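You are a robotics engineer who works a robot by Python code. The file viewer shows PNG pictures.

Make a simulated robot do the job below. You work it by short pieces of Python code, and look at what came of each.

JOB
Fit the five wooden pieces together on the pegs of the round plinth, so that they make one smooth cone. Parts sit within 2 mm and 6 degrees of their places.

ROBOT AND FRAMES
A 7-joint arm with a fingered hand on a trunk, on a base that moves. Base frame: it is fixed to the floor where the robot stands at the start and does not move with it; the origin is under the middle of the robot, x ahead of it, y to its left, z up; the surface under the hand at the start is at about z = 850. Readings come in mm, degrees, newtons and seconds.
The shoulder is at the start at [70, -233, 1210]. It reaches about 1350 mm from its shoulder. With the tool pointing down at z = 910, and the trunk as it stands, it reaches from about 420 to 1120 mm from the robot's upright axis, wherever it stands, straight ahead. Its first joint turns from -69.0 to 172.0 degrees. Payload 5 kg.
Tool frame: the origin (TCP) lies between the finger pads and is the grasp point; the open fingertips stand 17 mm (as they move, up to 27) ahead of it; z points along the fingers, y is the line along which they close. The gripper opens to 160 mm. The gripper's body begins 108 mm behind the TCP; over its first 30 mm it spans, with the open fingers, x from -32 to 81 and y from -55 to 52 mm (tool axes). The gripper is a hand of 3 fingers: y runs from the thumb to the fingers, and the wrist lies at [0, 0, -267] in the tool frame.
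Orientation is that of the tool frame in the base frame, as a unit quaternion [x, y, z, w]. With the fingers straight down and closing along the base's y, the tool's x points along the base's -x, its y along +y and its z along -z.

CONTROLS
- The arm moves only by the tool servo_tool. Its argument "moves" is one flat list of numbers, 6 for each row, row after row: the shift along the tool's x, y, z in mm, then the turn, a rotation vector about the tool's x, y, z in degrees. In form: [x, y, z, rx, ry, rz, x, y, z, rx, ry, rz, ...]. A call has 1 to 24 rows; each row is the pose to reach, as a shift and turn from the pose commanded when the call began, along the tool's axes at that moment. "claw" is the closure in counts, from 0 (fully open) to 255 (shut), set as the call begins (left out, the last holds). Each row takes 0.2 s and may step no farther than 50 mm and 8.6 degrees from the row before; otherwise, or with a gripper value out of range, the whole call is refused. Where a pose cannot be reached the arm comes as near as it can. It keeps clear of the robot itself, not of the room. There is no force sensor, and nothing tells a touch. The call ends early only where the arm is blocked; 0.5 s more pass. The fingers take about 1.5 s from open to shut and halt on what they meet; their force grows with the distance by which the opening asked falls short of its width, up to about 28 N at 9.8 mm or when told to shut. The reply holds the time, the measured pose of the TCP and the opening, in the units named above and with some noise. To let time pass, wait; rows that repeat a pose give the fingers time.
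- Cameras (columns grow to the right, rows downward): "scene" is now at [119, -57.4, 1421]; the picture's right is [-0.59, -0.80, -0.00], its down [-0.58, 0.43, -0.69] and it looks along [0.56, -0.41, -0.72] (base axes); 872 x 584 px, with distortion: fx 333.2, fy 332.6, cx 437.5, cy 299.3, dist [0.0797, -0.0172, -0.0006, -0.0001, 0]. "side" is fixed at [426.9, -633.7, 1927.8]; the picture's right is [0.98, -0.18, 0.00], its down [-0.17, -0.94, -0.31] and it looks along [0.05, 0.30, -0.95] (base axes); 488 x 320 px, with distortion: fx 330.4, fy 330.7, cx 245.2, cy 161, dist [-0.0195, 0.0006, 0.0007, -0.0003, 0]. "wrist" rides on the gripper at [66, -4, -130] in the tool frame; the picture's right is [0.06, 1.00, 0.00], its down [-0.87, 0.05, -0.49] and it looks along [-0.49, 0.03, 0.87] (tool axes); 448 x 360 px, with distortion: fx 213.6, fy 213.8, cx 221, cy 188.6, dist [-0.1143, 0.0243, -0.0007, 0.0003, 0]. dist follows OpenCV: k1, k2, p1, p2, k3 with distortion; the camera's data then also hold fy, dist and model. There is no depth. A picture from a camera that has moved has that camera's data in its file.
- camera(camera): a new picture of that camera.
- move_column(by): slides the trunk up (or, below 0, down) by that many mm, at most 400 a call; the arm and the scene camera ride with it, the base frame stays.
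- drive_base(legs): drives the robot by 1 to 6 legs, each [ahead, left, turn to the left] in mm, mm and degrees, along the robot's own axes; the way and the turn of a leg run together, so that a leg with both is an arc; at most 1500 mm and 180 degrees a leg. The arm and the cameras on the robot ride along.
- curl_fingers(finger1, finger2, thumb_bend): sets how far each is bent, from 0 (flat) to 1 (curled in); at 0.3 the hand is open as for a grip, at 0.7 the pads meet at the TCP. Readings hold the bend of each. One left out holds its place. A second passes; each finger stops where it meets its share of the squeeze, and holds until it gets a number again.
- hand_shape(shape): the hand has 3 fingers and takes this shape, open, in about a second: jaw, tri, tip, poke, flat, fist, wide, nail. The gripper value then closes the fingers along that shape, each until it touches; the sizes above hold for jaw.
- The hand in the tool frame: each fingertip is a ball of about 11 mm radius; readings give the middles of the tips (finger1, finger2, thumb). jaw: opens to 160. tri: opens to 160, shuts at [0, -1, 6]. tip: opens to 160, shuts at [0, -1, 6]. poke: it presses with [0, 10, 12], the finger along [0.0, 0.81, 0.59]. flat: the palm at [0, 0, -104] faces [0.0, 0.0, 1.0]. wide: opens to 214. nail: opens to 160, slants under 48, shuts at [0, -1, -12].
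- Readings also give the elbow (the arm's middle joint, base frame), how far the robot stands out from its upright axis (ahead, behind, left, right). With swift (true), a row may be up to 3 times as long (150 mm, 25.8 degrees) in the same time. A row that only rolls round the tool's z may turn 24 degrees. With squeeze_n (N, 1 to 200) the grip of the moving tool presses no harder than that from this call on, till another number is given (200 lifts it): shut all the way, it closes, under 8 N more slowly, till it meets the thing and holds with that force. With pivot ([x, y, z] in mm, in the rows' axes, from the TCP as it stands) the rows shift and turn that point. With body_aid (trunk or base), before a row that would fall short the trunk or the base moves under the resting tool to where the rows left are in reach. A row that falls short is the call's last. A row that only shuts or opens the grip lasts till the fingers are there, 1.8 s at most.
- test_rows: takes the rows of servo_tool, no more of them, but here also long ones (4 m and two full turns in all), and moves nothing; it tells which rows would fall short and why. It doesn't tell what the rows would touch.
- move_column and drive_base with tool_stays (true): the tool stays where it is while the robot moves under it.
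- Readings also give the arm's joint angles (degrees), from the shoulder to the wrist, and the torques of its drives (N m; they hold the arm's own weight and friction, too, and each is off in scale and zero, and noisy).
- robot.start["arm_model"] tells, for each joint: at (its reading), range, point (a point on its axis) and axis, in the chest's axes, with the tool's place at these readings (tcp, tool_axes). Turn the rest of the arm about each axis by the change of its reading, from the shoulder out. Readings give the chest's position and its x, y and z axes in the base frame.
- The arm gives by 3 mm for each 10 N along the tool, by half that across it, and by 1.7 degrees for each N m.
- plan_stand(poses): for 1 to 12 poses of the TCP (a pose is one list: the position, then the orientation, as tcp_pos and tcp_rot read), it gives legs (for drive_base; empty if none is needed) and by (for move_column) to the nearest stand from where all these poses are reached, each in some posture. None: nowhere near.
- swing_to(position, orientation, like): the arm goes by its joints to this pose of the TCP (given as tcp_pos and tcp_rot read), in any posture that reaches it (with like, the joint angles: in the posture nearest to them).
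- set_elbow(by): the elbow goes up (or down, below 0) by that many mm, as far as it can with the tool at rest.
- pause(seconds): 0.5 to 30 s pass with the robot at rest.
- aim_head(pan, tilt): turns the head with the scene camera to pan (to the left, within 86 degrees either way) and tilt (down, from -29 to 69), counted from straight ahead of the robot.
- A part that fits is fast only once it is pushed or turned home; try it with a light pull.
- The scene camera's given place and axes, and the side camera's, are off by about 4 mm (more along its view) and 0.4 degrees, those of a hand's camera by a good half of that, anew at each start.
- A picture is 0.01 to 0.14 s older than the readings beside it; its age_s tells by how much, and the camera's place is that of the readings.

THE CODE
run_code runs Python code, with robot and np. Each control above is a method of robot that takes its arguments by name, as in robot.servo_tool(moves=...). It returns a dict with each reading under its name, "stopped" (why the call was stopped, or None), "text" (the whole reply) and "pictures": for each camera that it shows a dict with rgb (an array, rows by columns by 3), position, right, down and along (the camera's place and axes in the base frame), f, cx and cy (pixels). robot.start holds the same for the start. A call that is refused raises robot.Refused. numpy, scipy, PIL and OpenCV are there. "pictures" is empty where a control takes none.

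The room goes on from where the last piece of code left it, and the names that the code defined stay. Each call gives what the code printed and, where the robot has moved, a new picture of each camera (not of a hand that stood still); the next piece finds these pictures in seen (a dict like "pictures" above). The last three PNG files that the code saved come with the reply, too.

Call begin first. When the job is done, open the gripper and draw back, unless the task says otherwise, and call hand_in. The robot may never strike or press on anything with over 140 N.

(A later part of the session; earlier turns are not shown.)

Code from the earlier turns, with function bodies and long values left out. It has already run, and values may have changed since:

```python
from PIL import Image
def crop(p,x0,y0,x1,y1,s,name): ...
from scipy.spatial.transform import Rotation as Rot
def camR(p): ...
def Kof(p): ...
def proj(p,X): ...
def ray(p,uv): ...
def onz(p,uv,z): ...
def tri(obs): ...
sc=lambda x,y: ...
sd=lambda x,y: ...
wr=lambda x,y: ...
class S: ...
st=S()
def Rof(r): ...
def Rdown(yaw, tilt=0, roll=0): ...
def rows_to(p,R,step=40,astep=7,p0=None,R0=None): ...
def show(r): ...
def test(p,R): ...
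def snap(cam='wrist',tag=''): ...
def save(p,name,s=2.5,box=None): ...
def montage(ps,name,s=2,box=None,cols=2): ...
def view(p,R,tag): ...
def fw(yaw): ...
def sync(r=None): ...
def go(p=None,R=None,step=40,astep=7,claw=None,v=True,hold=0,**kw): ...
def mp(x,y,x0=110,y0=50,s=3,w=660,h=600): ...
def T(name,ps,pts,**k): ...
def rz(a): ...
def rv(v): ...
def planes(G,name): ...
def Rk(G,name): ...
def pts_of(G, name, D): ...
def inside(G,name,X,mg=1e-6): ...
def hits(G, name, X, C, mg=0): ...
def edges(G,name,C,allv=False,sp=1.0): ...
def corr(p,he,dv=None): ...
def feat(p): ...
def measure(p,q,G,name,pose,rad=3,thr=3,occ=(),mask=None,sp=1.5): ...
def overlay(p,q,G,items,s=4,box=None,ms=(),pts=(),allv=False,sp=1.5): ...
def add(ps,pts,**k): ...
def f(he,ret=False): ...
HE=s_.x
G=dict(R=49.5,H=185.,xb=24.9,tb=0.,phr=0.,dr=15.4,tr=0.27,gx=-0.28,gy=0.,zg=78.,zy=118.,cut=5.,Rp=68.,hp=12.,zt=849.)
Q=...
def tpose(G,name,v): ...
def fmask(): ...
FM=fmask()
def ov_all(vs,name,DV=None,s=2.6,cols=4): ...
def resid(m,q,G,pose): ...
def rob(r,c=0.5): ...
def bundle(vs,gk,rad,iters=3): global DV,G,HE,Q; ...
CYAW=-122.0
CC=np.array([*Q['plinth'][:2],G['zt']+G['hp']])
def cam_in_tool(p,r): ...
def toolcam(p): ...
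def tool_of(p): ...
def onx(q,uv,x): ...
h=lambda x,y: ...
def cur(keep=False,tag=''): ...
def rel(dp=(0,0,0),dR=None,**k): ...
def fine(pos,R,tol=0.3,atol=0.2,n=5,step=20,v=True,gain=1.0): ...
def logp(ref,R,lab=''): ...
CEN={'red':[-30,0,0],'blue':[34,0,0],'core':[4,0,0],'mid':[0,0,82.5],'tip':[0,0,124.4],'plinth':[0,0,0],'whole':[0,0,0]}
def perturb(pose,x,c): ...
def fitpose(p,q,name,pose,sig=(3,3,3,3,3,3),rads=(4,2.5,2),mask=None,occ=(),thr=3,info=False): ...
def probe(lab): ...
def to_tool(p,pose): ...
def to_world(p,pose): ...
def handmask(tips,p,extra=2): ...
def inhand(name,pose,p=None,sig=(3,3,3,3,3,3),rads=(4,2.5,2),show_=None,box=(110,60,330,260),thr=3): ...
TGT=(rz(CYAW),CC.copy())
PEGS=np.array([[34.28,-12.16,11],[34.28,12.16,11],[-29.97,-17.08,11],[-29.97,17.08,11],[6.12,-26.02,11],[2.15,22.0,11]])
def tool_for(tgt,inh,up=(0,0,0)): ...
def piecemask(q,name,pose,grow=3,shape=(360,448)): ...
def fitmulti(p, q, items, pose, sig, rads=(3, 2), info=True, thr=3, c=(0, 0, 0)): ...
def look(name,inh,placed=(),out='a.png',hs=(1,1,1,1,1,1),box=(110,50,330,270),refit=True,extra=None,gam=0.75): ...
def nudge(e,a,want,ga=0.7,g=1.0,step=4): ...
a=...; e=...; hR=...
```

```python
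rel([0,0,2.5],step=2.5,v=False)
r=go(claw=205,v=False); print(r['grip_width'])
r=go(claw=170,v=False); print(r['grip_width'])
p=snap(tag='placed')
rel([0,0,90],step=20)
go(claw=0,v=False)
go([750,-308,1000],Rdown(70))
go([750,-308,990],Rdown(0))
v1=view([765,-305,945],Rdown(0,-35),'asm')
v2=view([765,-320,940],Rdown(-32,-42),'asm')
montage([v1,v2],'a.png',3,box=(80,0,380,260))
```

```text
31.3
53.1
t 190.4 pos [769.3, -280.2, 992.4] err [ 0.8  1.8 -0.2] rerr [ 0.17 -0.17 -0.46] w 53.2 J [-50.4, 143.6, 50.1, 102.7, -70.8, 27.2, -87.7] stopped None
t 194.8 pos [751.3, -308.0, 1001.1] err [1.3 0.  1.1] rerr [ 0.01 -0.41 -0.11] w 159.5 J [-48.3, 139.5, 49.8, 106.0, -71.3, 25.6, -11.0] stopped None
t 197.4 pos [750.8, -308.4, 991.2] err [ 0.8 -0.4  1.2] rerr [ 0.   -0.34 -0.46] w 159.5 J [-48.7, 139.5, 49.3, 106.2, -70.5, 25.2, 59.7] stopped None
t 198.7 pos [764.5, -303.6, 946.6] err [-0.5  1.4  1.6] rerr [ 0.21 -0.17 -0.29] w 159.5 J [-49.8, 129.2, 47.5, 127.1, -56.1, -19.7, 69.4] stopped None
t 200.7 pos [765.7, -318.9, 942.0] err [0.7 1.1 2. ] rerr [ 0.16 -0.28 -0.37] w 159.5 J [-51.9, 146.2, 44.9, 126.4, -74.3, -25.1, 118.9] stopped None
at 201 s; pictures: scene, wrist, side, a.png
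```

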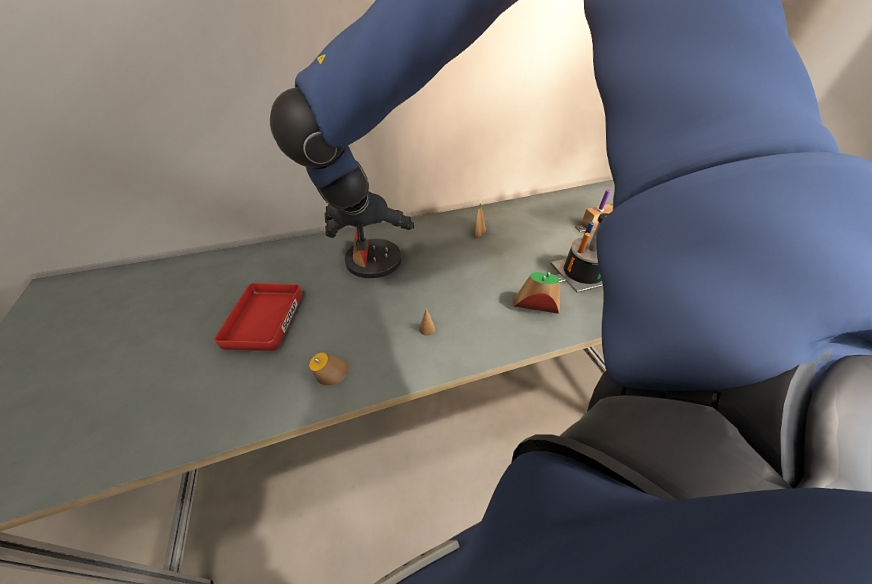

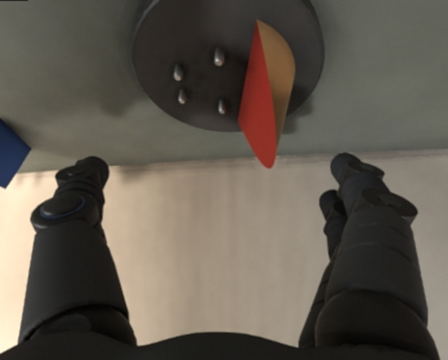

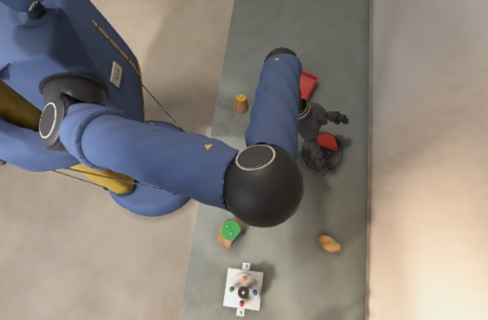

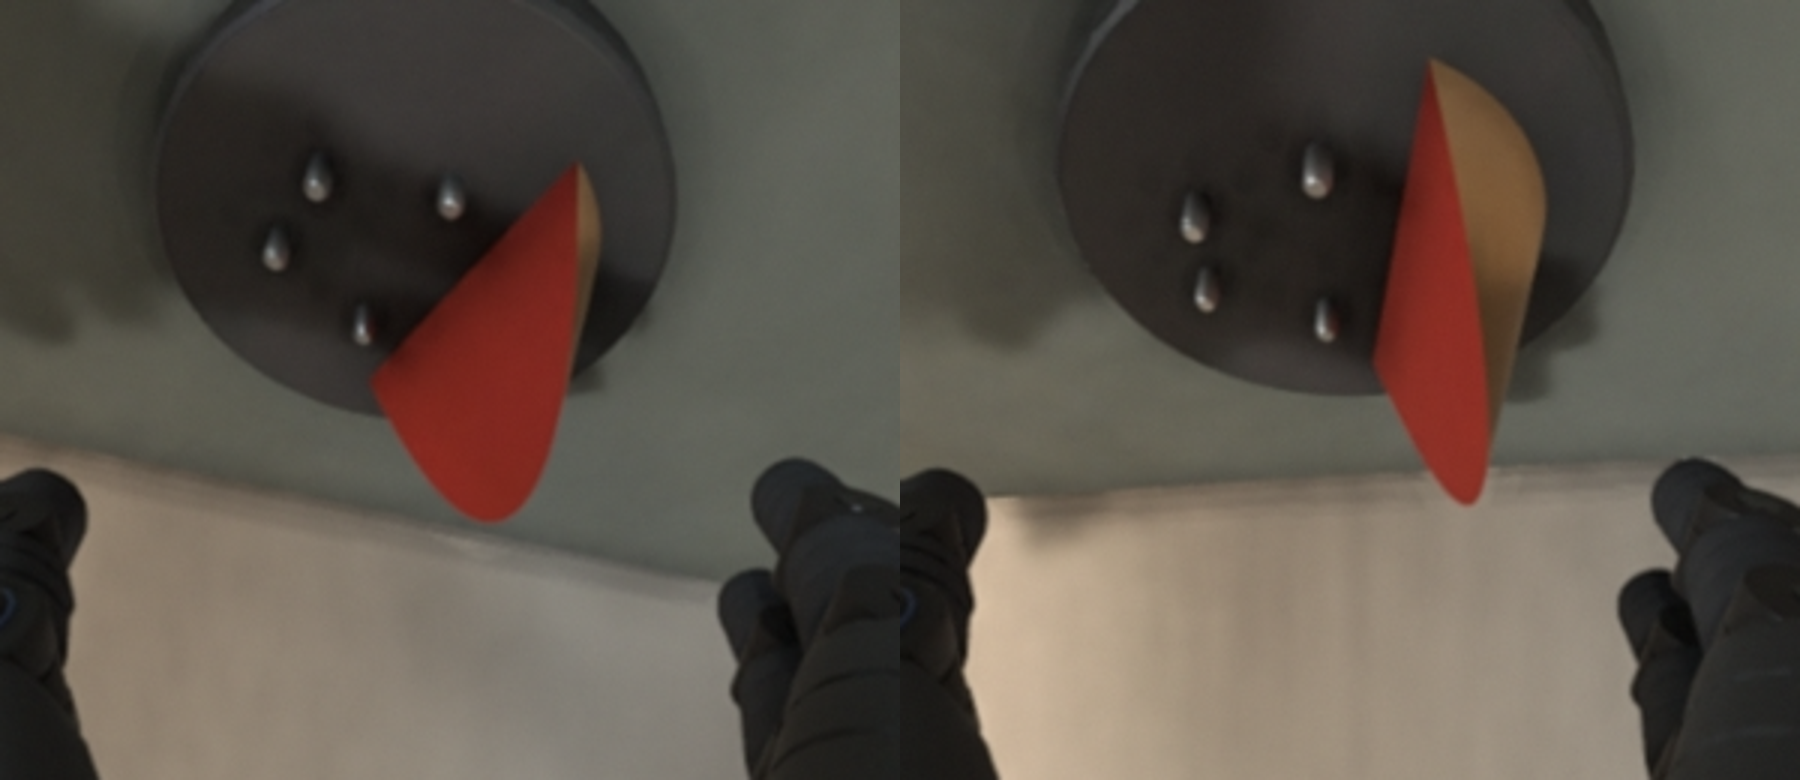

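```python
def check(p,names,placed=(),mask=None,out=None,box=(80,0,380,260),sig=(2,2,2,1.5,1.5,1.5)):
    q=corr(p,HE); M=FM if mask is None else mask; M2=M.copy()
    for n in names: M2&=piecemask(q,n,TGT,4)
    base,ms=fitmulti(p,q,[('plinth',None,M2)],TGT,(1,1,.7,.15,.15,.12)); its=[('plinth',base)]
    for n in names:
        po,x,m=fitpose(p,q,n,base,sig=sig,mask=M,occ=[(k,base) for k in names if k!=n],rads=(4,2.5,2)); its.append((n,po))
        print('  ',n,'shift',base[0].T@x[:3],'rot',base[0].T@x[3:],'n',len(m['D']))
    return overlay(p,q,G,its,s=3,box=box,pts=[PEGS@base[0].T+base[1]],sp=2.5)
montage([check(v,['red']) for v in (v1,v2)],'a.png',1)
save(v2,'b.png',8,(130,0,330,110))
```

```text
base fit [ 0.4   0.   -0.46 -0.04 -0.02 -0.  ] sd [0.3  0.18 0.26 0.14 0.14 0.12] n [149] rms 0.14
   red shift [ 0.76 -1.09  2.87] rot [-0.34 -0.1  -0.13] n 290
  base fit [ 0.99  0.32 -0.21 -0.05 -0.07 -0.  ] sd [0.33 0.16 0.22 0.14 0.14 0.12] n [153] rms 0.16
   red shift [ 0.61 -1.36  2.75] rot [-0.41  0.08 -0.13] n 350
at 201 s; pictures: a.png, b.png
```

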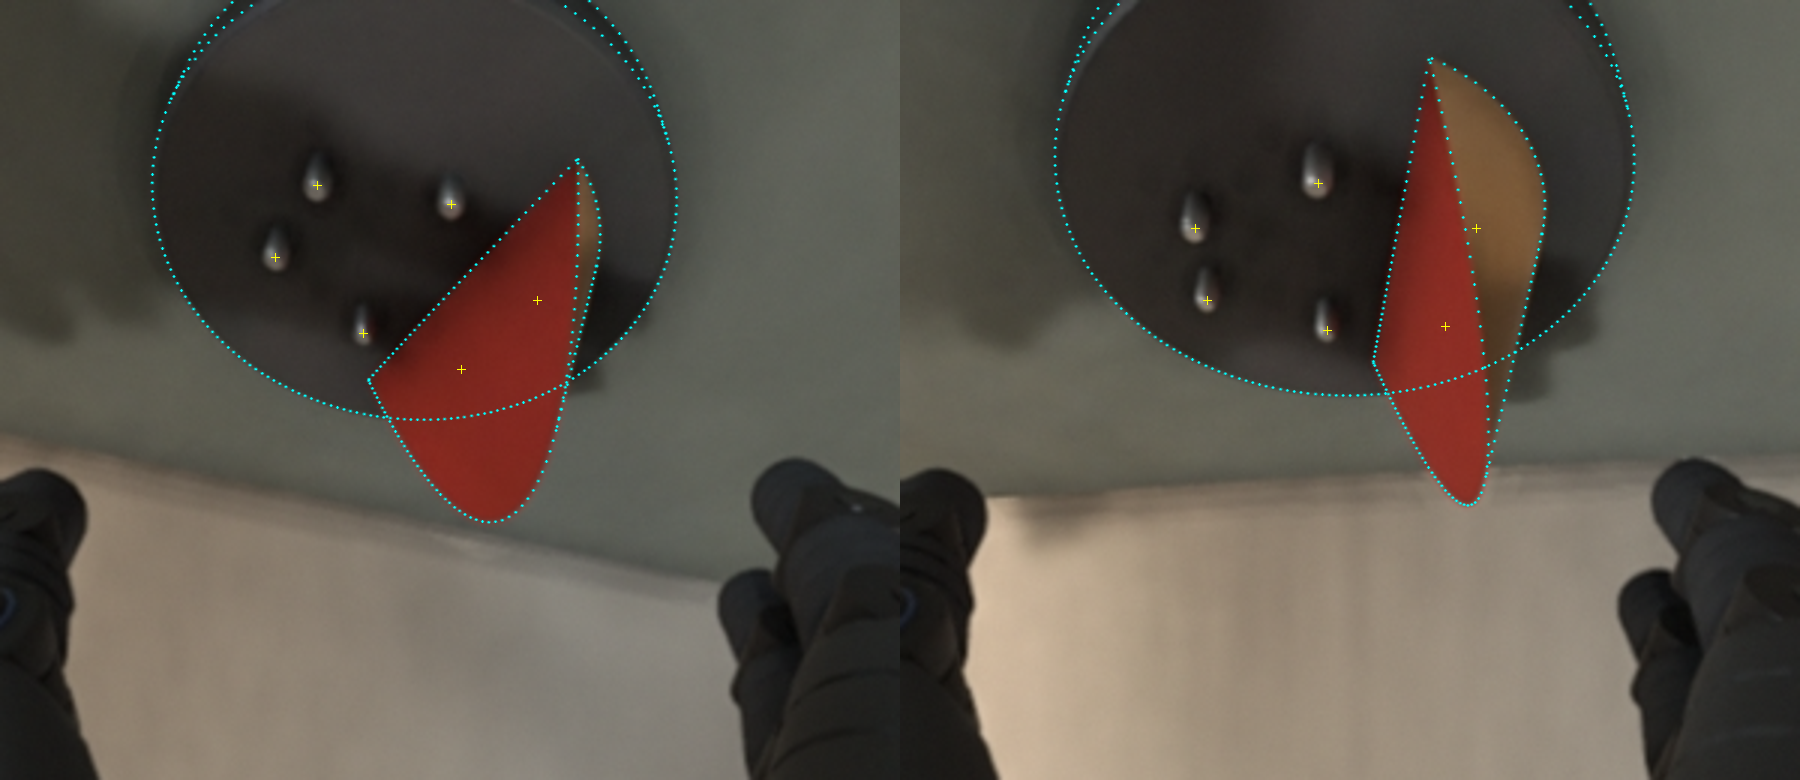

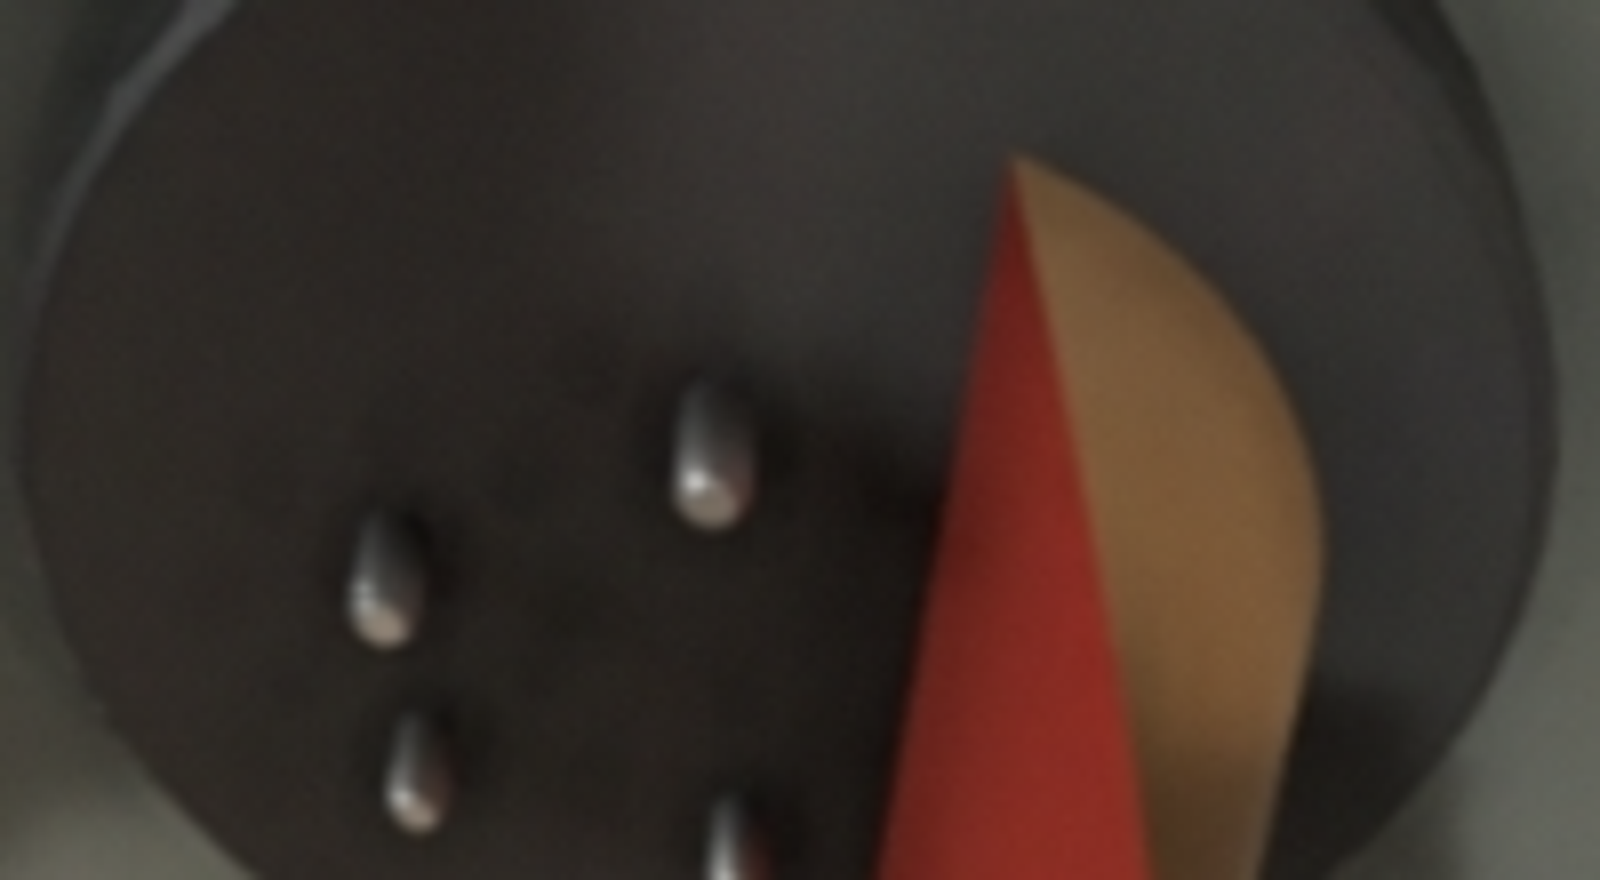

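```python
_planes=planes
def planes(G,name):
    if name=='plinth': return [(np.array([0,0,1.]),-2.0),(np.array([0,0,-1.]),2.0+G['hp'])]
    return _planes(G,name)
CC[2]+=2.0; TGT=(rz(CYAW),CC.copy()); PEGS[:,2]=9
go([745,-320,1020],Rdown(-40))
PB=tpose(G,'blue',Q['blue']); gpos=PB[1]+PB[0]@[31.4,0,46]; gR=Rdown(Q['blue'][2]+90-360); print(gpos)
print(test(gpos+[0,0,100],gR))
go(gpos+[0,0,110],gR,claw=150); print(test(gpos,gR))
go(gpos+[0,0,55],gR,step=20)
def pre(name,P_,gpos,gR,out='a.png'):
    Rc,t,p=cur(); M=handmask(st.last['fingertips'],p)
    po,x,m=fitpose(p,corr(p,HE),name,P_,sig=(2,2,1,.15,.15,.3),rads=(3,2),mask=M,info=True)
    e=gpos-(t-x[:3]); a=Rot.from_matrix(rv(x[3:])@gR@Rc.T).as_rotvec(degrees=True); print('  to go',e,a)
    if out: Image.fromarray(overlay(p,corr(p,HE),G,[(name,po)],s=4,box=(110,60,330,260),sp=2.5)).save(out)
    return e,a,to_tool(p,po)
e,a,ih=pre('blue',PB,gpos,gR)
```

```text
t 203.0 pos [746.0, -319.5, 1022.4] err [1.  0.5 2.4] rerr [-0.05 -0.47 -0.24] w 159.5 J [-45.9, 138.8, 49.1, 106.0, -72.5, 27.3, 97.8] stopped None
[ 697.48 -612.26  894.35]
every row is in reach
fingertips at the last pose, as now bent (base frame): [[756.0, -542.0, 990.0], [775.0, -565.0, 990.0], [626.0, -672.0, 990.0]]
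t 205.0 pos [695.0, -610.5, 1002.8] err [-2.5  1.8 -1.6] rerr [ 0.38 -0.55 -0.24] w 69.4 J [-29.6, 125.6, 21.7, 99.0, -71.1, 27.5, 79.7] stopped None
every row is in reach
fingertips at the last pose, as now bent (base frame): [[721.0, -573.0, 889.0], [739.0, -596.0, 890.0], [660.0, -644.0, 890.0]]
t 206.1 pos [696.8, -612.2, 951.4] err [-0.7  0.1  2. ] rerr [-0.1  -0.21 -0.39] w 65.5 J [-33.5, 124.6, 21.3, 99.8, -67.8, 24.4, 81.2] stopped None
  fit blue [ 0.22 -0.63  0.35 -0.02  0.05  0.05] sd [0.18 0.23 0.74 0.13 0.12 0.18] n 228 rms 0.14
  to go [  1.57  -0.37 -56.04] [0.16 0.29 0.37]
at 206 s; pictures: scene, wrist, side, a.png
```

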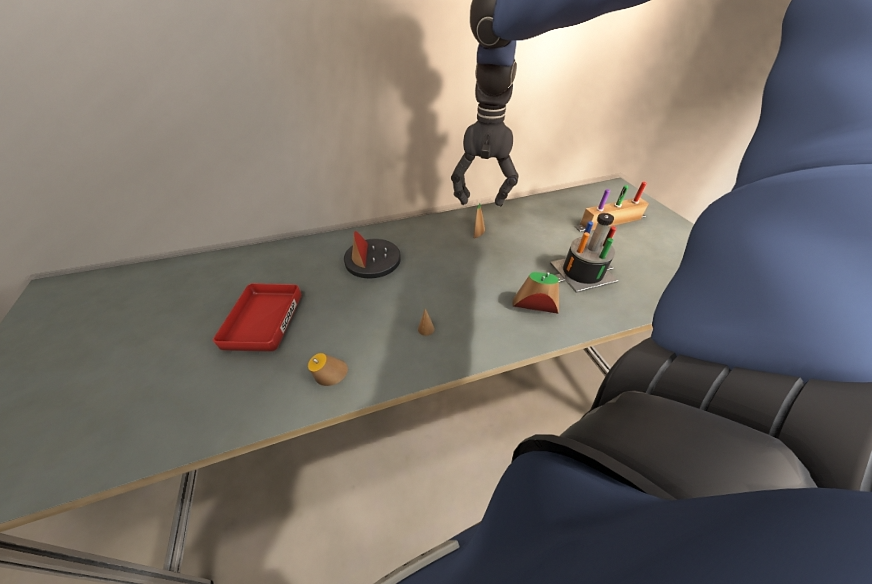

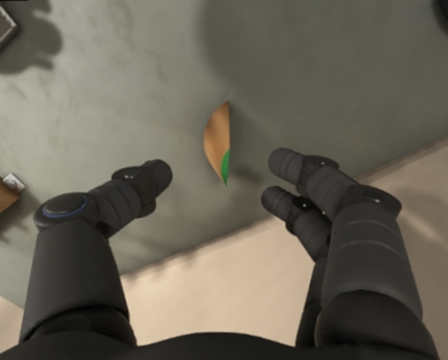

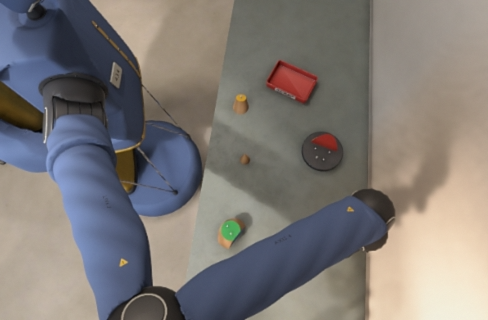

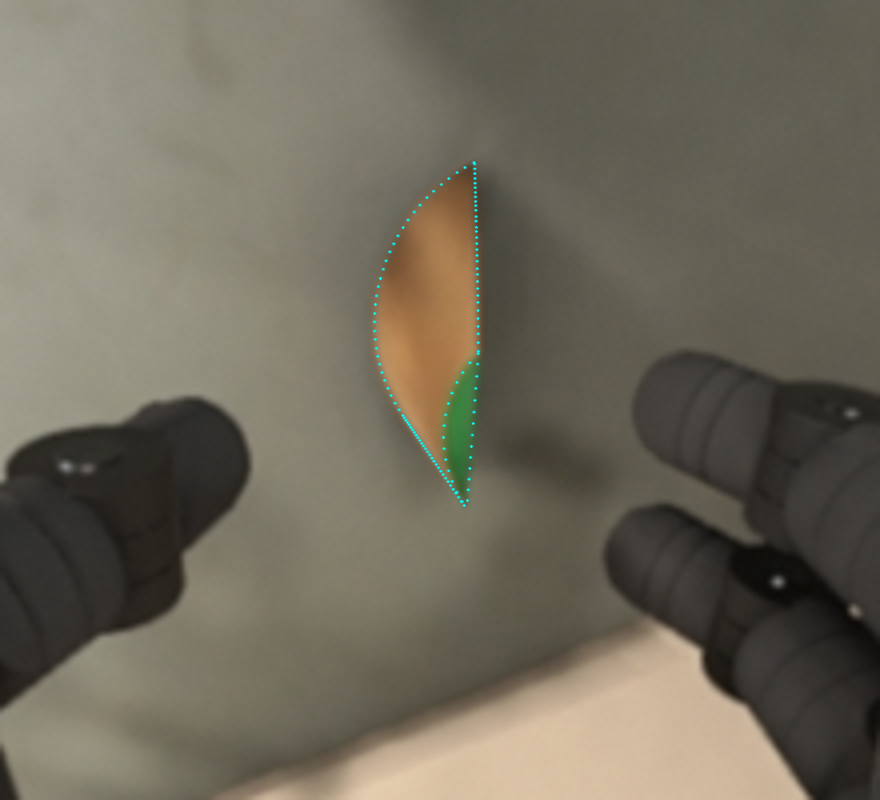

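```python
def center(name,P_,gpos,gR,e,a,n=4,tol=0.6):
    for i in range(n):
        g=1 if np.linalg.norm(e)>3 else 0.75
        rel(e*g,rv(a*0.6),step=12,v=False); st.last=robot.pause(seconds=0.5); e,a,ih=pre(name,P_,gpos,gR,out=None)
        if np.hypot(*e[:2])<tol and abs(e[2])<1.2: break
    return e,a,ih
e,a,ih=center('blue',PB,gpos,gR,e,a)
r=go(claw=212,v=False); print(r['grip_width'],r['fingertips'])
r=go(claw=255,squeeze_n=6,v=False); print(r['grip_width'],r['fingertips'])
r=robot.pause(seconds=1); st.last=r; print(r['grip_width'],r['fingertips'])
print(ih[0]@CEN['blue']+ih[1],ih[0].T)
hB=inhand('blue',ih,show_='a.png')
```

```text
fit blue [ 0.6   0.53 -0.32 -0.01  0.06  0.04] sd [0.14 0.21 0.54 0.12 0.12 0.15] n 241 rms 0.12
  to go [-0.21 -0.01  0.8 ] [0.22 0.37 0.34]
26.5 [[14.0, 24.4, 6.2], [-14.8, 23.9, 5.7], [0.1, -24.6, 5.1]]
12.6 [[14.7, 17.3, 6.6], [-14.7, 17.3, 5.6], [-0.2, -17.5, 4.9]]
12.7 [[14.7, 17.3, 6.6], [-14.7, 17.3, 5.6], [-0.2, -17.5, 4.9]]
[ 0.41 -2.83 45.19] [[-0.01 -1.   -0.  ]
 [-1.    0.01  0.01]
 [-0.01  0.   -1.  ]]
  fit blue [ 0.03  2.62  0.71 -0.58  0.35  0.75] sd [0.32 0.18 1.35 0.23 0.97 0.3 ] n 156 rms 0.12
  in hand: ref [ 0.44 -0.21 45.91] axes [[0.007, -1.0, 0.008], [-1.0, -0.007, 0.013], [-0.013, -0.008, -1.0]]
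at 212 s; pictures: scene, wrist, side, a.png
```

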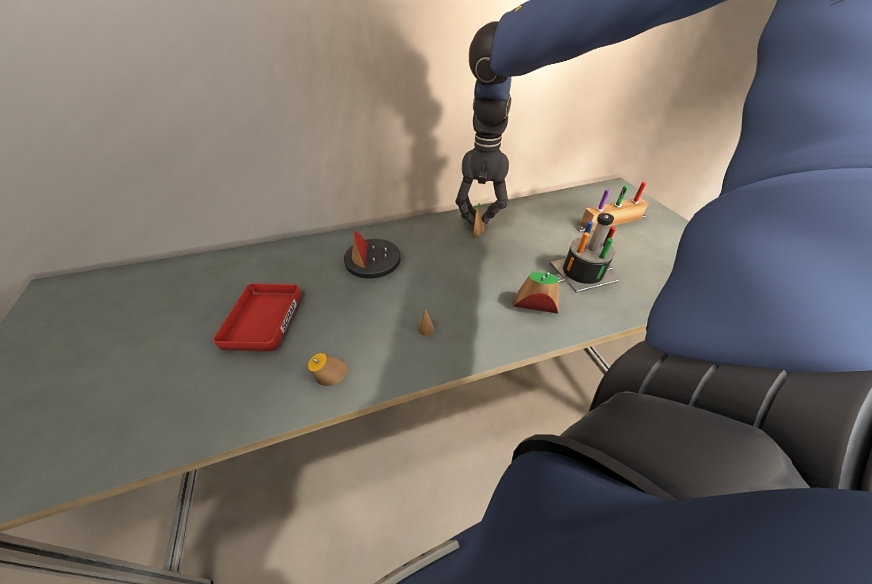

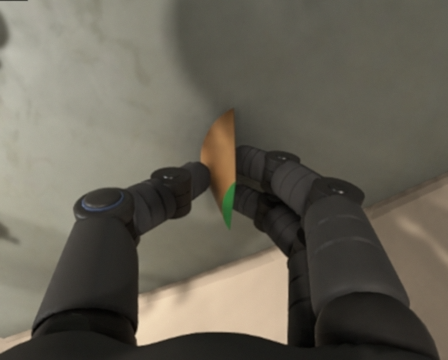

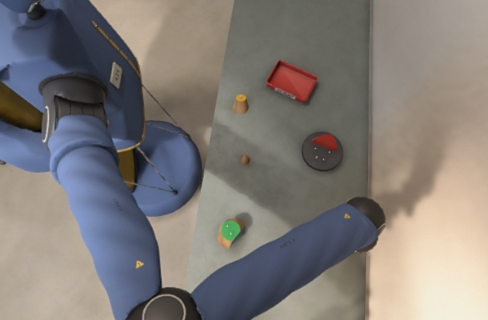

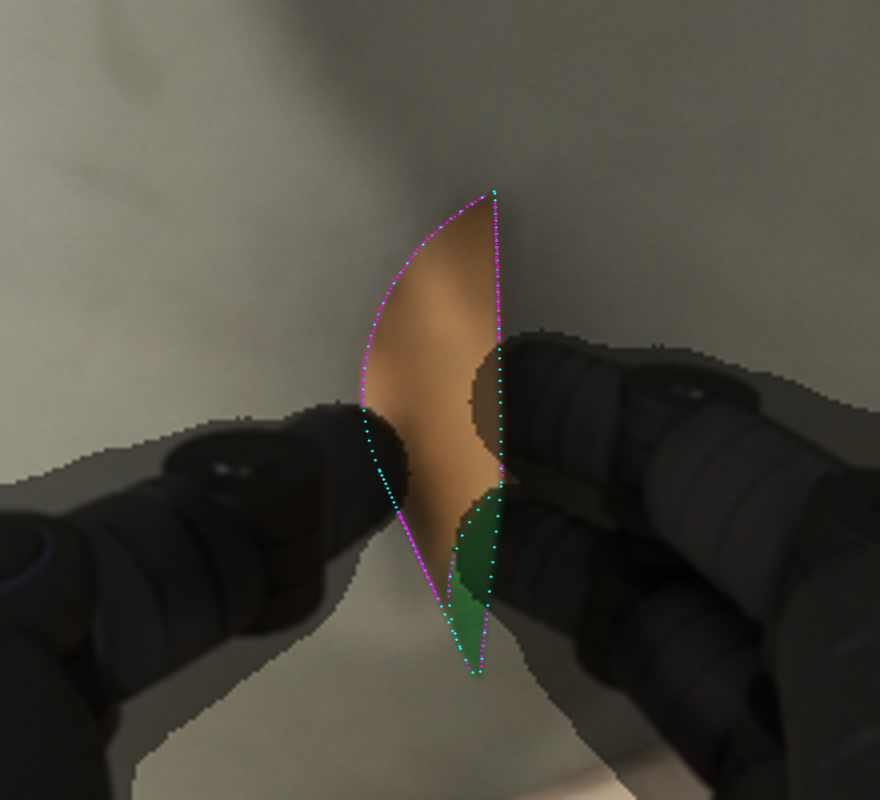

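```python
_handmask=handmask; st.unmask=None
def handmask(tips,p,extra=2):
    M=_handmask(tips,p,extra)
    if st.unmask is not None: M=M|st.unmask
    return M
um=~piecemask(toolcam(st.pics[-1]),'blue',hB,4); um[:,:215]=False; st.unmask=um
r=go(claw=255,squeeze_n=12,v=False); print(r['grip_width'])
hB=inhand('blue',hB,sig=(1,1,.5,1,.7,1))
rel([0,0,16],step=8); hB=inhand('blue',hB,sig=(1,1,.5,1,.7,1))
rel([0,0,100],step=25); hB=inhand('blue',hB,sig=(1,1,.5,1,.7,1),show_='b.png')
pos,R=tool_for(TGT,hB,(0,0,100)); print(test(pos,R))
go(pos,R); pos,R=tool_for(TGT,hB,(0,0,0)); print(test(pos,R)); go(pos+[0,0,32],R,step=15); st.last=robot.pause(seconds=.5)
def look(name,inh,placed=(),out='a.png',hs=(1,1,.5,1,.7,1),box=(110,50,330,270),refit=True,extra=None,gam=0.75):
    p=snap(tag='look'); M=handmask(st.last['fingertips'],p); qt=toolcam(p); q=corr(p,HE); m=None
    if refit: inh,x,m=fitpose(p,qt,name,inh,sig=hs,rads=(2.5,2),mask=M,info=True)
    M2=_handmask(st.last['fingertips'],p)&piecemask(qt,name,inh)
    base,ms=fitmulti(p,q,[('plinth',None,M2)]+[(n,r,M2) for n,r in placed],TGT,(1,1,.7,.15,.15,.12))
    W=to_world(p,inh); Rr_=base[0].T@W[0]; c=np.array(CEN[name],float); e=base[0].T@(W[0]@c+W[1]-base[1])-c
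    a=Rot.from_matrix(Rr_).as_rotvec(degrees=True); print('  OFFSET (cone frame)',e,'rot',a,' hand ref',inh[0]@c+inh[1])
    if out:
        pp_=dict(p); pp_['rgb']=(255*(p['rgb']/255.)**gam).astype(np.uint8)
        P_=PEGS if extra is None else extra
        Image.fromarray(overlay(pp_,q,G,[(name,W),('plinth',base)]+[(n,base if r is None else (base[0]@r[0],base[0]@r[1]+base[1])) for n,r in placed],s=4.5,box=box,pts=[P_@base[0].T+base[1]],sp=2.5)).save(out)
    st.base=base; st.p=p
    return inh,e,a
hB,e,a=look('blue',hB,[('red',None)])
```

```text
12.8
  fit blue [-0.06  0.06  0.02 -0.06 -0.09  0.26] sd [0.23 0.13 0.45 0.13 0.3  0.19] n 210 rms 0.15
  in hand: ref [ 0.37 -0.15 45.93] axes [[0.012, -1.0, 0.009], [-1.0, -0.012, 0.012], [-0.012, -0.009, -1.0]]
t 213.3 pos [699.0, -612.6, 910.0] err [-0.1  0.   0.7] rerr [-0.19 -0.38 -0.62] w 12.0 J [-36.8, 124.1, 21.1, 100.1, -64.6, 22.1, 82.2] stopped None
  fit blue [-0.03  0.17  0.07 -0.59 -0.06  0.17] sd [0.22 0.12 0.45 0.12 0.3  0.18] n 208 rms 0.14
  in hand: ref [ 0.34  0.02 45.99] axes [[0.015, -1.0, 0.019], [-1.0, -0.014, 0.011], [-0.01, -0.019, -1.0]]
t 214.6 pos [698.4, -611.5, 1011.3] err [-0.7  1.1  2. ] rerr [-0.03 -0.58 -0.1 ] w 12.0 J [-29.4, 127.0, 20.7, 98.2, -70.7, 28.7, 78.9] stopped None
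  fit blue [-0.1   0.09  0.14 -0.13  0.03 -0.06] sd [0.21 0.13 0.45 0.12 0.29 0.19] n 205 rms 0.16
  in hand: ref [ 0.24  0.11 46.13] axes [[0.014, -1.0, 0.021], [-1.0, -0.013, 0.011], [-0.011, -0.021, -1.0]]
every row is in reach
fingertips at the last pose, as now bent (base frame): [[731.0, -315.0, 1005.0], [757.0, -330.0, 1006.0], [727.0, -351.0, 1007.0]]
t 216.5 pos [735.4, -335.5, 1009.6] err [-0.1  0.8 -1.2] rerr [-0.3  -0.12 -0.46] w 11.9 J [-41.7, 141.1, 40.6, 107.9, -66.6, 28.3, 90.4] stopped None
every row is in reach
fingertips at the last pose, as now bent (base frame): [[732.0, -315.0, 905.0], [758.0, -330.0, 906.0], [728.0, -351.0, 907.0]]
t 218.6 pos [736.5, -336.2, 941.4] err [ 1.   0.1 -1.4] rerr [-0.08 -0.18 -0.46] w 11.9 J [-46.3, 140.7, 39.2, 109.0, -62.5, 23.4, 92.2] stopped None
  fit blue [ 0.2   0.12 -0.22 -0.3  -0.02  0.44] sd [0.22 0.13 0.46 0.12 0.3  0.19] n 206 rms 0.13
  base fit [ 0.25  0.38 -0.47 -0.01  0.01  0.01] sd [0.18 0.11 0.45 0.12 0.15 0.11] n [121, 101] rms 0.14
  OFFSET (cone frame) [-0.64  0.5  31.1 ] rot [ 0.29  0.32 -0.92]  hand ref [ 0.44  0.22 45.91]
at 219 s; pictures: scene, wrist, side, b.png, a.png
```

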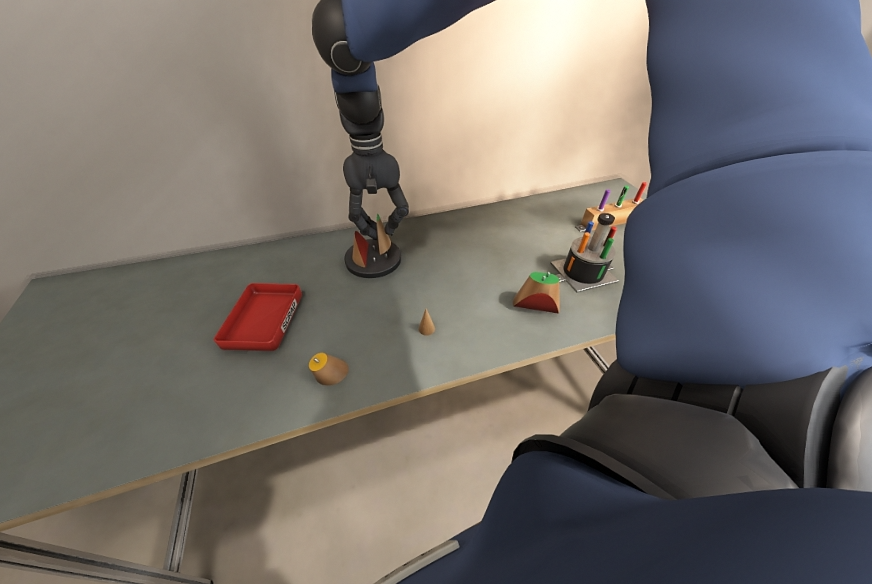

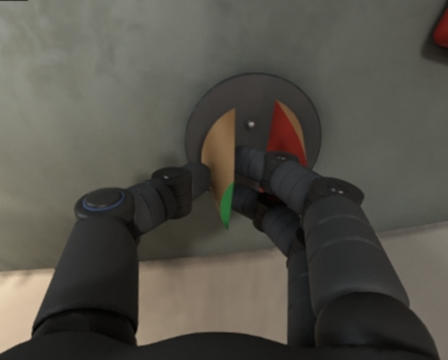

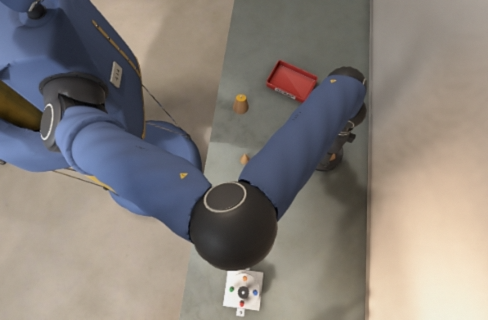

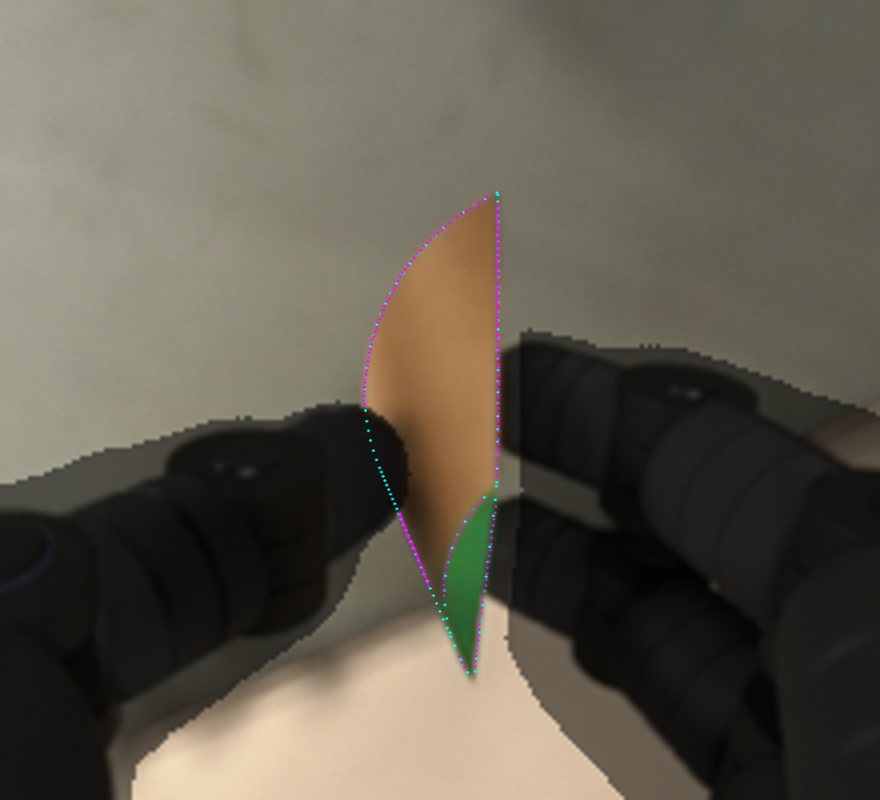

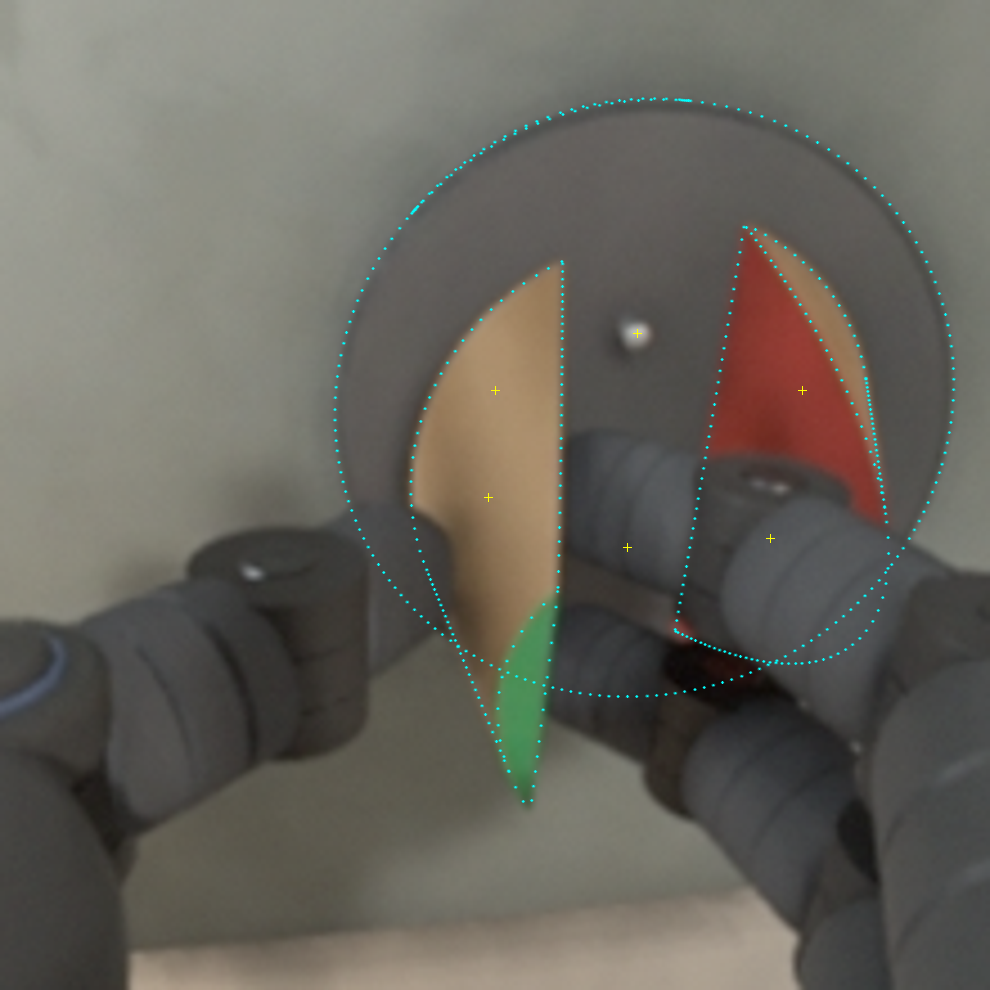

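```python
def insert(name,h,e,a,placed,z_al=14.5,tol=0.55,zend=4,**k):
    nudge(e,a,[0,0,z_al+2],g=0.8,ga=0.7); h,e,a=look(name,h,placed,out=None,**k)
    for i in range(6):
        nudge(e,a,[0,0,z_al],g=0.65,ga=0.4); h,e,a=look(name,h,placed,out=None,**k)
        if np.hypot(*e[:2])<tol and abs(a[2])<0.7: break
    if np.hypot(*e[:2])>0.9: print('not aligned'); return h,e,a
    z0=(h[0]@CEN[name]+h[1])[2]; lag0=st.last['tcp_pos'][2]-st.cp[2]
    for i in range(6):
        nudge(e,a,[0,0,e[2]-2.5],g=0.3,ga=0,step=2.5); h,e,a=look(name,h,placed,**k); lag=st.last['tcp_pos'][2]-st.cp[2]-lag0
        print('   torq',st.last['joint torques'],'w',st.last['grip_width'],'lag %.1f'%lag)
        if z0-(h[0]@CEN[name]+h[1])[2]>1.3 or np.linalg.norm(a)>2.5 or lag>3 or e[2]<zend: break
    return h,e,a
hB,e,a=insert('blue',hB,e,a,[('red',None)])
```

```text
fit blue [ 0.07  0.03 -0.26 -0.05 -0.06  0.03] sd [0.22 0.13 0.46 0.12 0.3  0.19] n 207 rms 0.13
  base fit [ 0.12 -1.5  -0.11  0.01  0.01  0.03] sd [0.19 0.11 0.45 0.12 0.15 0.11] n [115, 93] rms 0.16
  OFFSET (cone frame) [-0.62  0.16 18.09] rot [0.08 0.3  0.21]  hand ref [ 0.51  0.25 45.64]
  fit blue [ 0.31 -0.51 -0.37  1.23  0.42 -0.55] sd [0.22 0.13 0.45 0.12 0.29 0.19] n 207 rms 0.16
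  base fit [-0.14 -0.78  0.43 -0.01  0.01  0.02] sd [0.19 0.11 0.44 0.12 0.15 0.11] n [116, 93] rms 0.17
  OFFSET (cone frame) [ 0.6  -0.19 15.58] rot [-0.19 -0.98  0.65]  hand ref [ 0.83 -0.25 45.28]
  fit blue [ 0.02 -0.02 -0.3   0.02 -0.06 -0.03] sd [0.22 0.13 0.45 0.12 0.3  0.19] n 207 rms 0.13
  base fit [ 0.89 -0.04  0.68  0.02  0.01  0.01] sd [0.18 0.11 0.42 0.12 0.15 0.11] n [125, 96] rms 0.18
  OFFSET (cone frame) [-0.12  0.12 15.23] rot [-0.29 -0.97  0.17]  hand ref [ 0.85 -0.27 44.98]
  fit blue [ 0.05  0.04 -0.22 -0.04 -0.03 -0.03] sd [0.21 0.13 0.45 0.12 0.29 0.18] n 207 rms 0.11
  base fit [ 0.41 -0.14  0.11  0.05  0.01  0.03] sd [0.19 0.11 0.44 0.12 0.15 0.11] n [120, 92] rms 0.16
  OFFSET (cone frame) [ 0.12 -0.15 11.96] rot [-0.23 -0.85  0.3 ]  hand ref [ 0.89 -0.23 44.76]
   torq [62.66, 14.48, 18.63, -5.61, 0.07, 0.03, -0.09] w 12.4 lag -1.5
  fit blue [-0.19 -0.44 -0.32  0.78 -0.4   0.06] sd [0.22 0.13 0.45 0.12 0.3  0.18] n 210 rms 0.14
  base fit [ 0.46  0.29 -0.94 -0.03  0.01  0.03] sd [0.19 0.11 0.46 0.12 0.15 0.11] n [111, 92] rms 0.18
  OFFSET (cone frame) [-0.14 -0.09  8.78] rot [ 0.12 -1.69  0.13]  hand ref [ 0.7  -0.67 44.44]
   torq [61.24, 15.37, 18.0, -6.3, 0.19, -0.09, -0.18] w 12.4 lag -1.5
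  fit blue [ 0.03  0.23 -0.2  -0.55 -0.15  0.36] sd [0.21 0.13 0.45 0.12 0.29 0.18] n 209 rms 0.12
  base fit [-0.29 -0.97 -0.19  0.    0.01  0.03] sd [0.19 0.11 0.44 0.12 0.15 0.11] n [113, 89] rms 0.17
  OFFSET (cone frame) [ 0.22 -0.11  7.34] rot [ 0.28 -1.11 -0.22]  hand ref [ 0.73 -0.44 44.24]
   torq [62.07, 13.33, 18.06, -6.08, -0.01, 0.01, -0.21] w 12.4 lag -0.1
  fit blue [-0.08 -0.34 -0.2   0.45 -0.2   0.08] sd [0.21 0.12 0.44 0.12 0.28 0.18] n 214 rms 0.10
  base fit [ 1.67  0.31 -0.09  0.01  0.02  0.01] sd [0.18 0.11 0.43 0.12 0.15 0.11] n [108, 90] rms 0.18
  OFFSET (cone frame) [ 0.15 -0.06  5.5 ] rot [ 0.53 -1.54 -0.32]  hand ref [ 0.65 -0.78 44.03]
   torq [62.38, 14.61, 18.56, -6.2, 0.2, -0.04, -0.16] w 12.4 lag -0.2
  fit blue [ 0.07  0.33 -0.12 -0.48  0.03 -0.08] sd [0.22 0.13 0.45 0.12 0.29 0.18] n 208 rms 0.12
  base fit [0.18 0.34 0.11 0.04 0.01 0.03] sd [0.18 0.11 0.41 0.12 0.15 0.11] n [115, 89] rms 0.16
  OFFSET (cone frame) [0.39 0.17 3.21] rot [ 0.4  -1.05 -0.12]  hand ref [ 0.72 -0.46 43.92]
   torq [63.19, 14.02, 18.39, -6.68, -0.06, 0.02, -0.2] w 12.4 lag 0.6
at 230 s; pictures: scene, wrist, side, a.png
```

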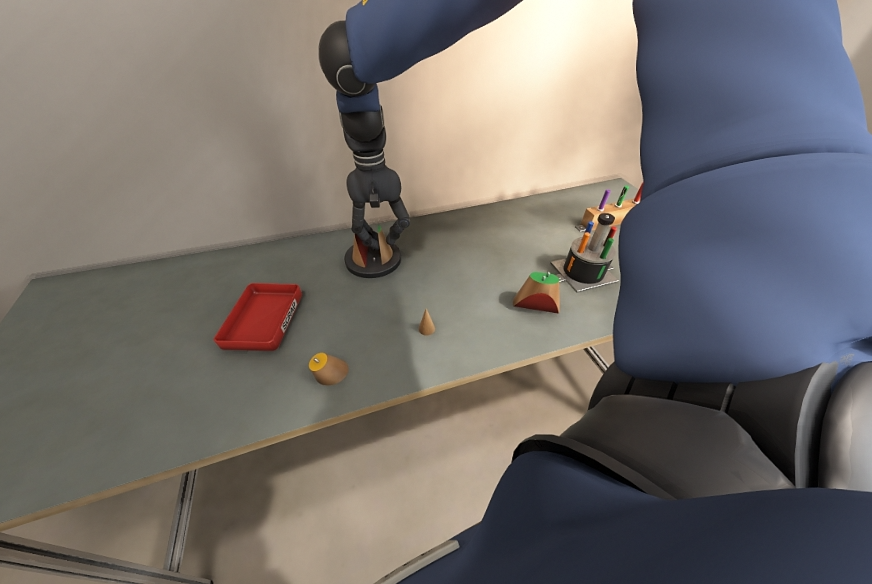

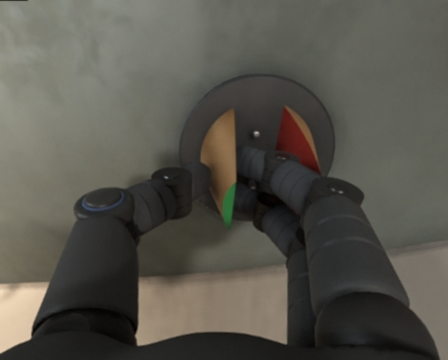

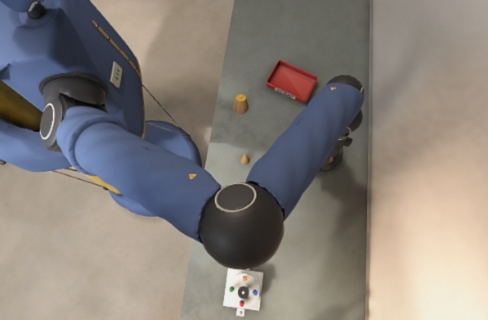

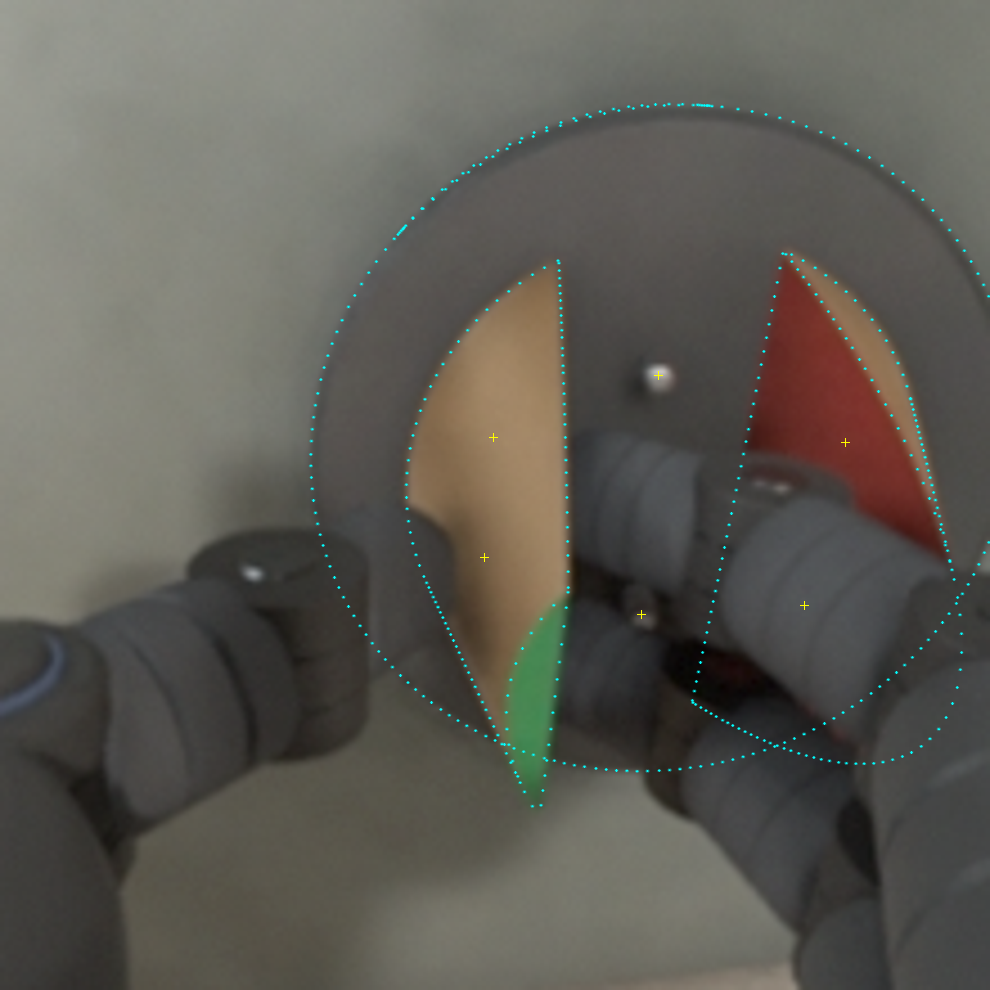

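```python
def seat(name,h,placed,n=3,st_=1.5,**k):
    for i in range(n):
        z=st.last['tcp_pos'][2]
        rel([0,0,-st_],step=2,v=False); st.last=robot.pause(seconds=0.5); h,e,a=look(name,h,placed,**k); print('   ',st.last['joint torques'],st.last['grip_width'],st.last['tcp_pos'],st.cp)
    return h,e,a
hB,e,a=seat('blue',hB,[('red',None)])
```

```text
fit blue [-0.07  0.07 -0.13 -0.09 -0.15  0.01] sd [0.22 0.13 0.45 0.13 0.3  0.19] n 207 rms 0.11
  base fit [ 0.81  0.39 -0.07  0.02  0.01  0.02] sd [0.18 0.11 0.43 0.12 0.15 0.11] n [108, 88] rms 0.16
  OFFSET (cone frame) [ 0.53 -0.07  1.55] rot [ 0.58 -0.92 -0.26]  hand ref [ 0.65 -0.38 43.79]
    [63.33, 14.41, 19.03, -5.92, -0.08, 0.05, -0.16] 12.4 [736.6, -336.5, 910.3] [ 735.12 -336.57  909.49]
  fit blue [ 0.19  0.14 -0.15 -0.25  0.26 -0.02] sd [0.23 0.14 0.45 0.13 0.3  0.19] n 207 rms 0.11
  base fit [ 0.69 -0.03 -0.3   0.    0.01  0.02] sd [0.18 0.11 0.44 0.12 0.15 0.11] n [108, 85] rms 0.16
  OFFSET (cone frame) [0.61 0.05 0.6 ] rot [ 0.37 -0.64 -0.2 ]  hand ref [ 0.84 -0.24 43.64]
    [60.89, 14.35, 17.95, -5.23, 0.05, -0.01, -0.13] 12.4 [736.0, -337.2, 910.5] [ 735.12 -336.57  907.99]
  fit blue [-0.03  0.22 -0.05 -0.6   0.03 -0.09] sd [0.23 0.14 0.45 0.12 0.3  0.19] n 209 rms 0.11
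  base fit [ 0.65 -0.05 -0.3  -0.01  0.01  0.02] sd [0.18 0.11 0.42 0.12 0.15 0.11] n [109, 85] rms 0.16
  OFFSET (cone frame) [ 0.52 -0.07  0.69] rot [ 0.37 -0.05 -0.12]  hand ref [ 0.82 -0.02 43.59]
    [57.56, 14.48, 15.53, -3.99, 0.15, 0.29, -0.27] 11.0 [735.8, -337.2, 910.6] [ 735.12 -336.57  906.49]
at 233 s; pictures: scene, wrist, side, a.png
```

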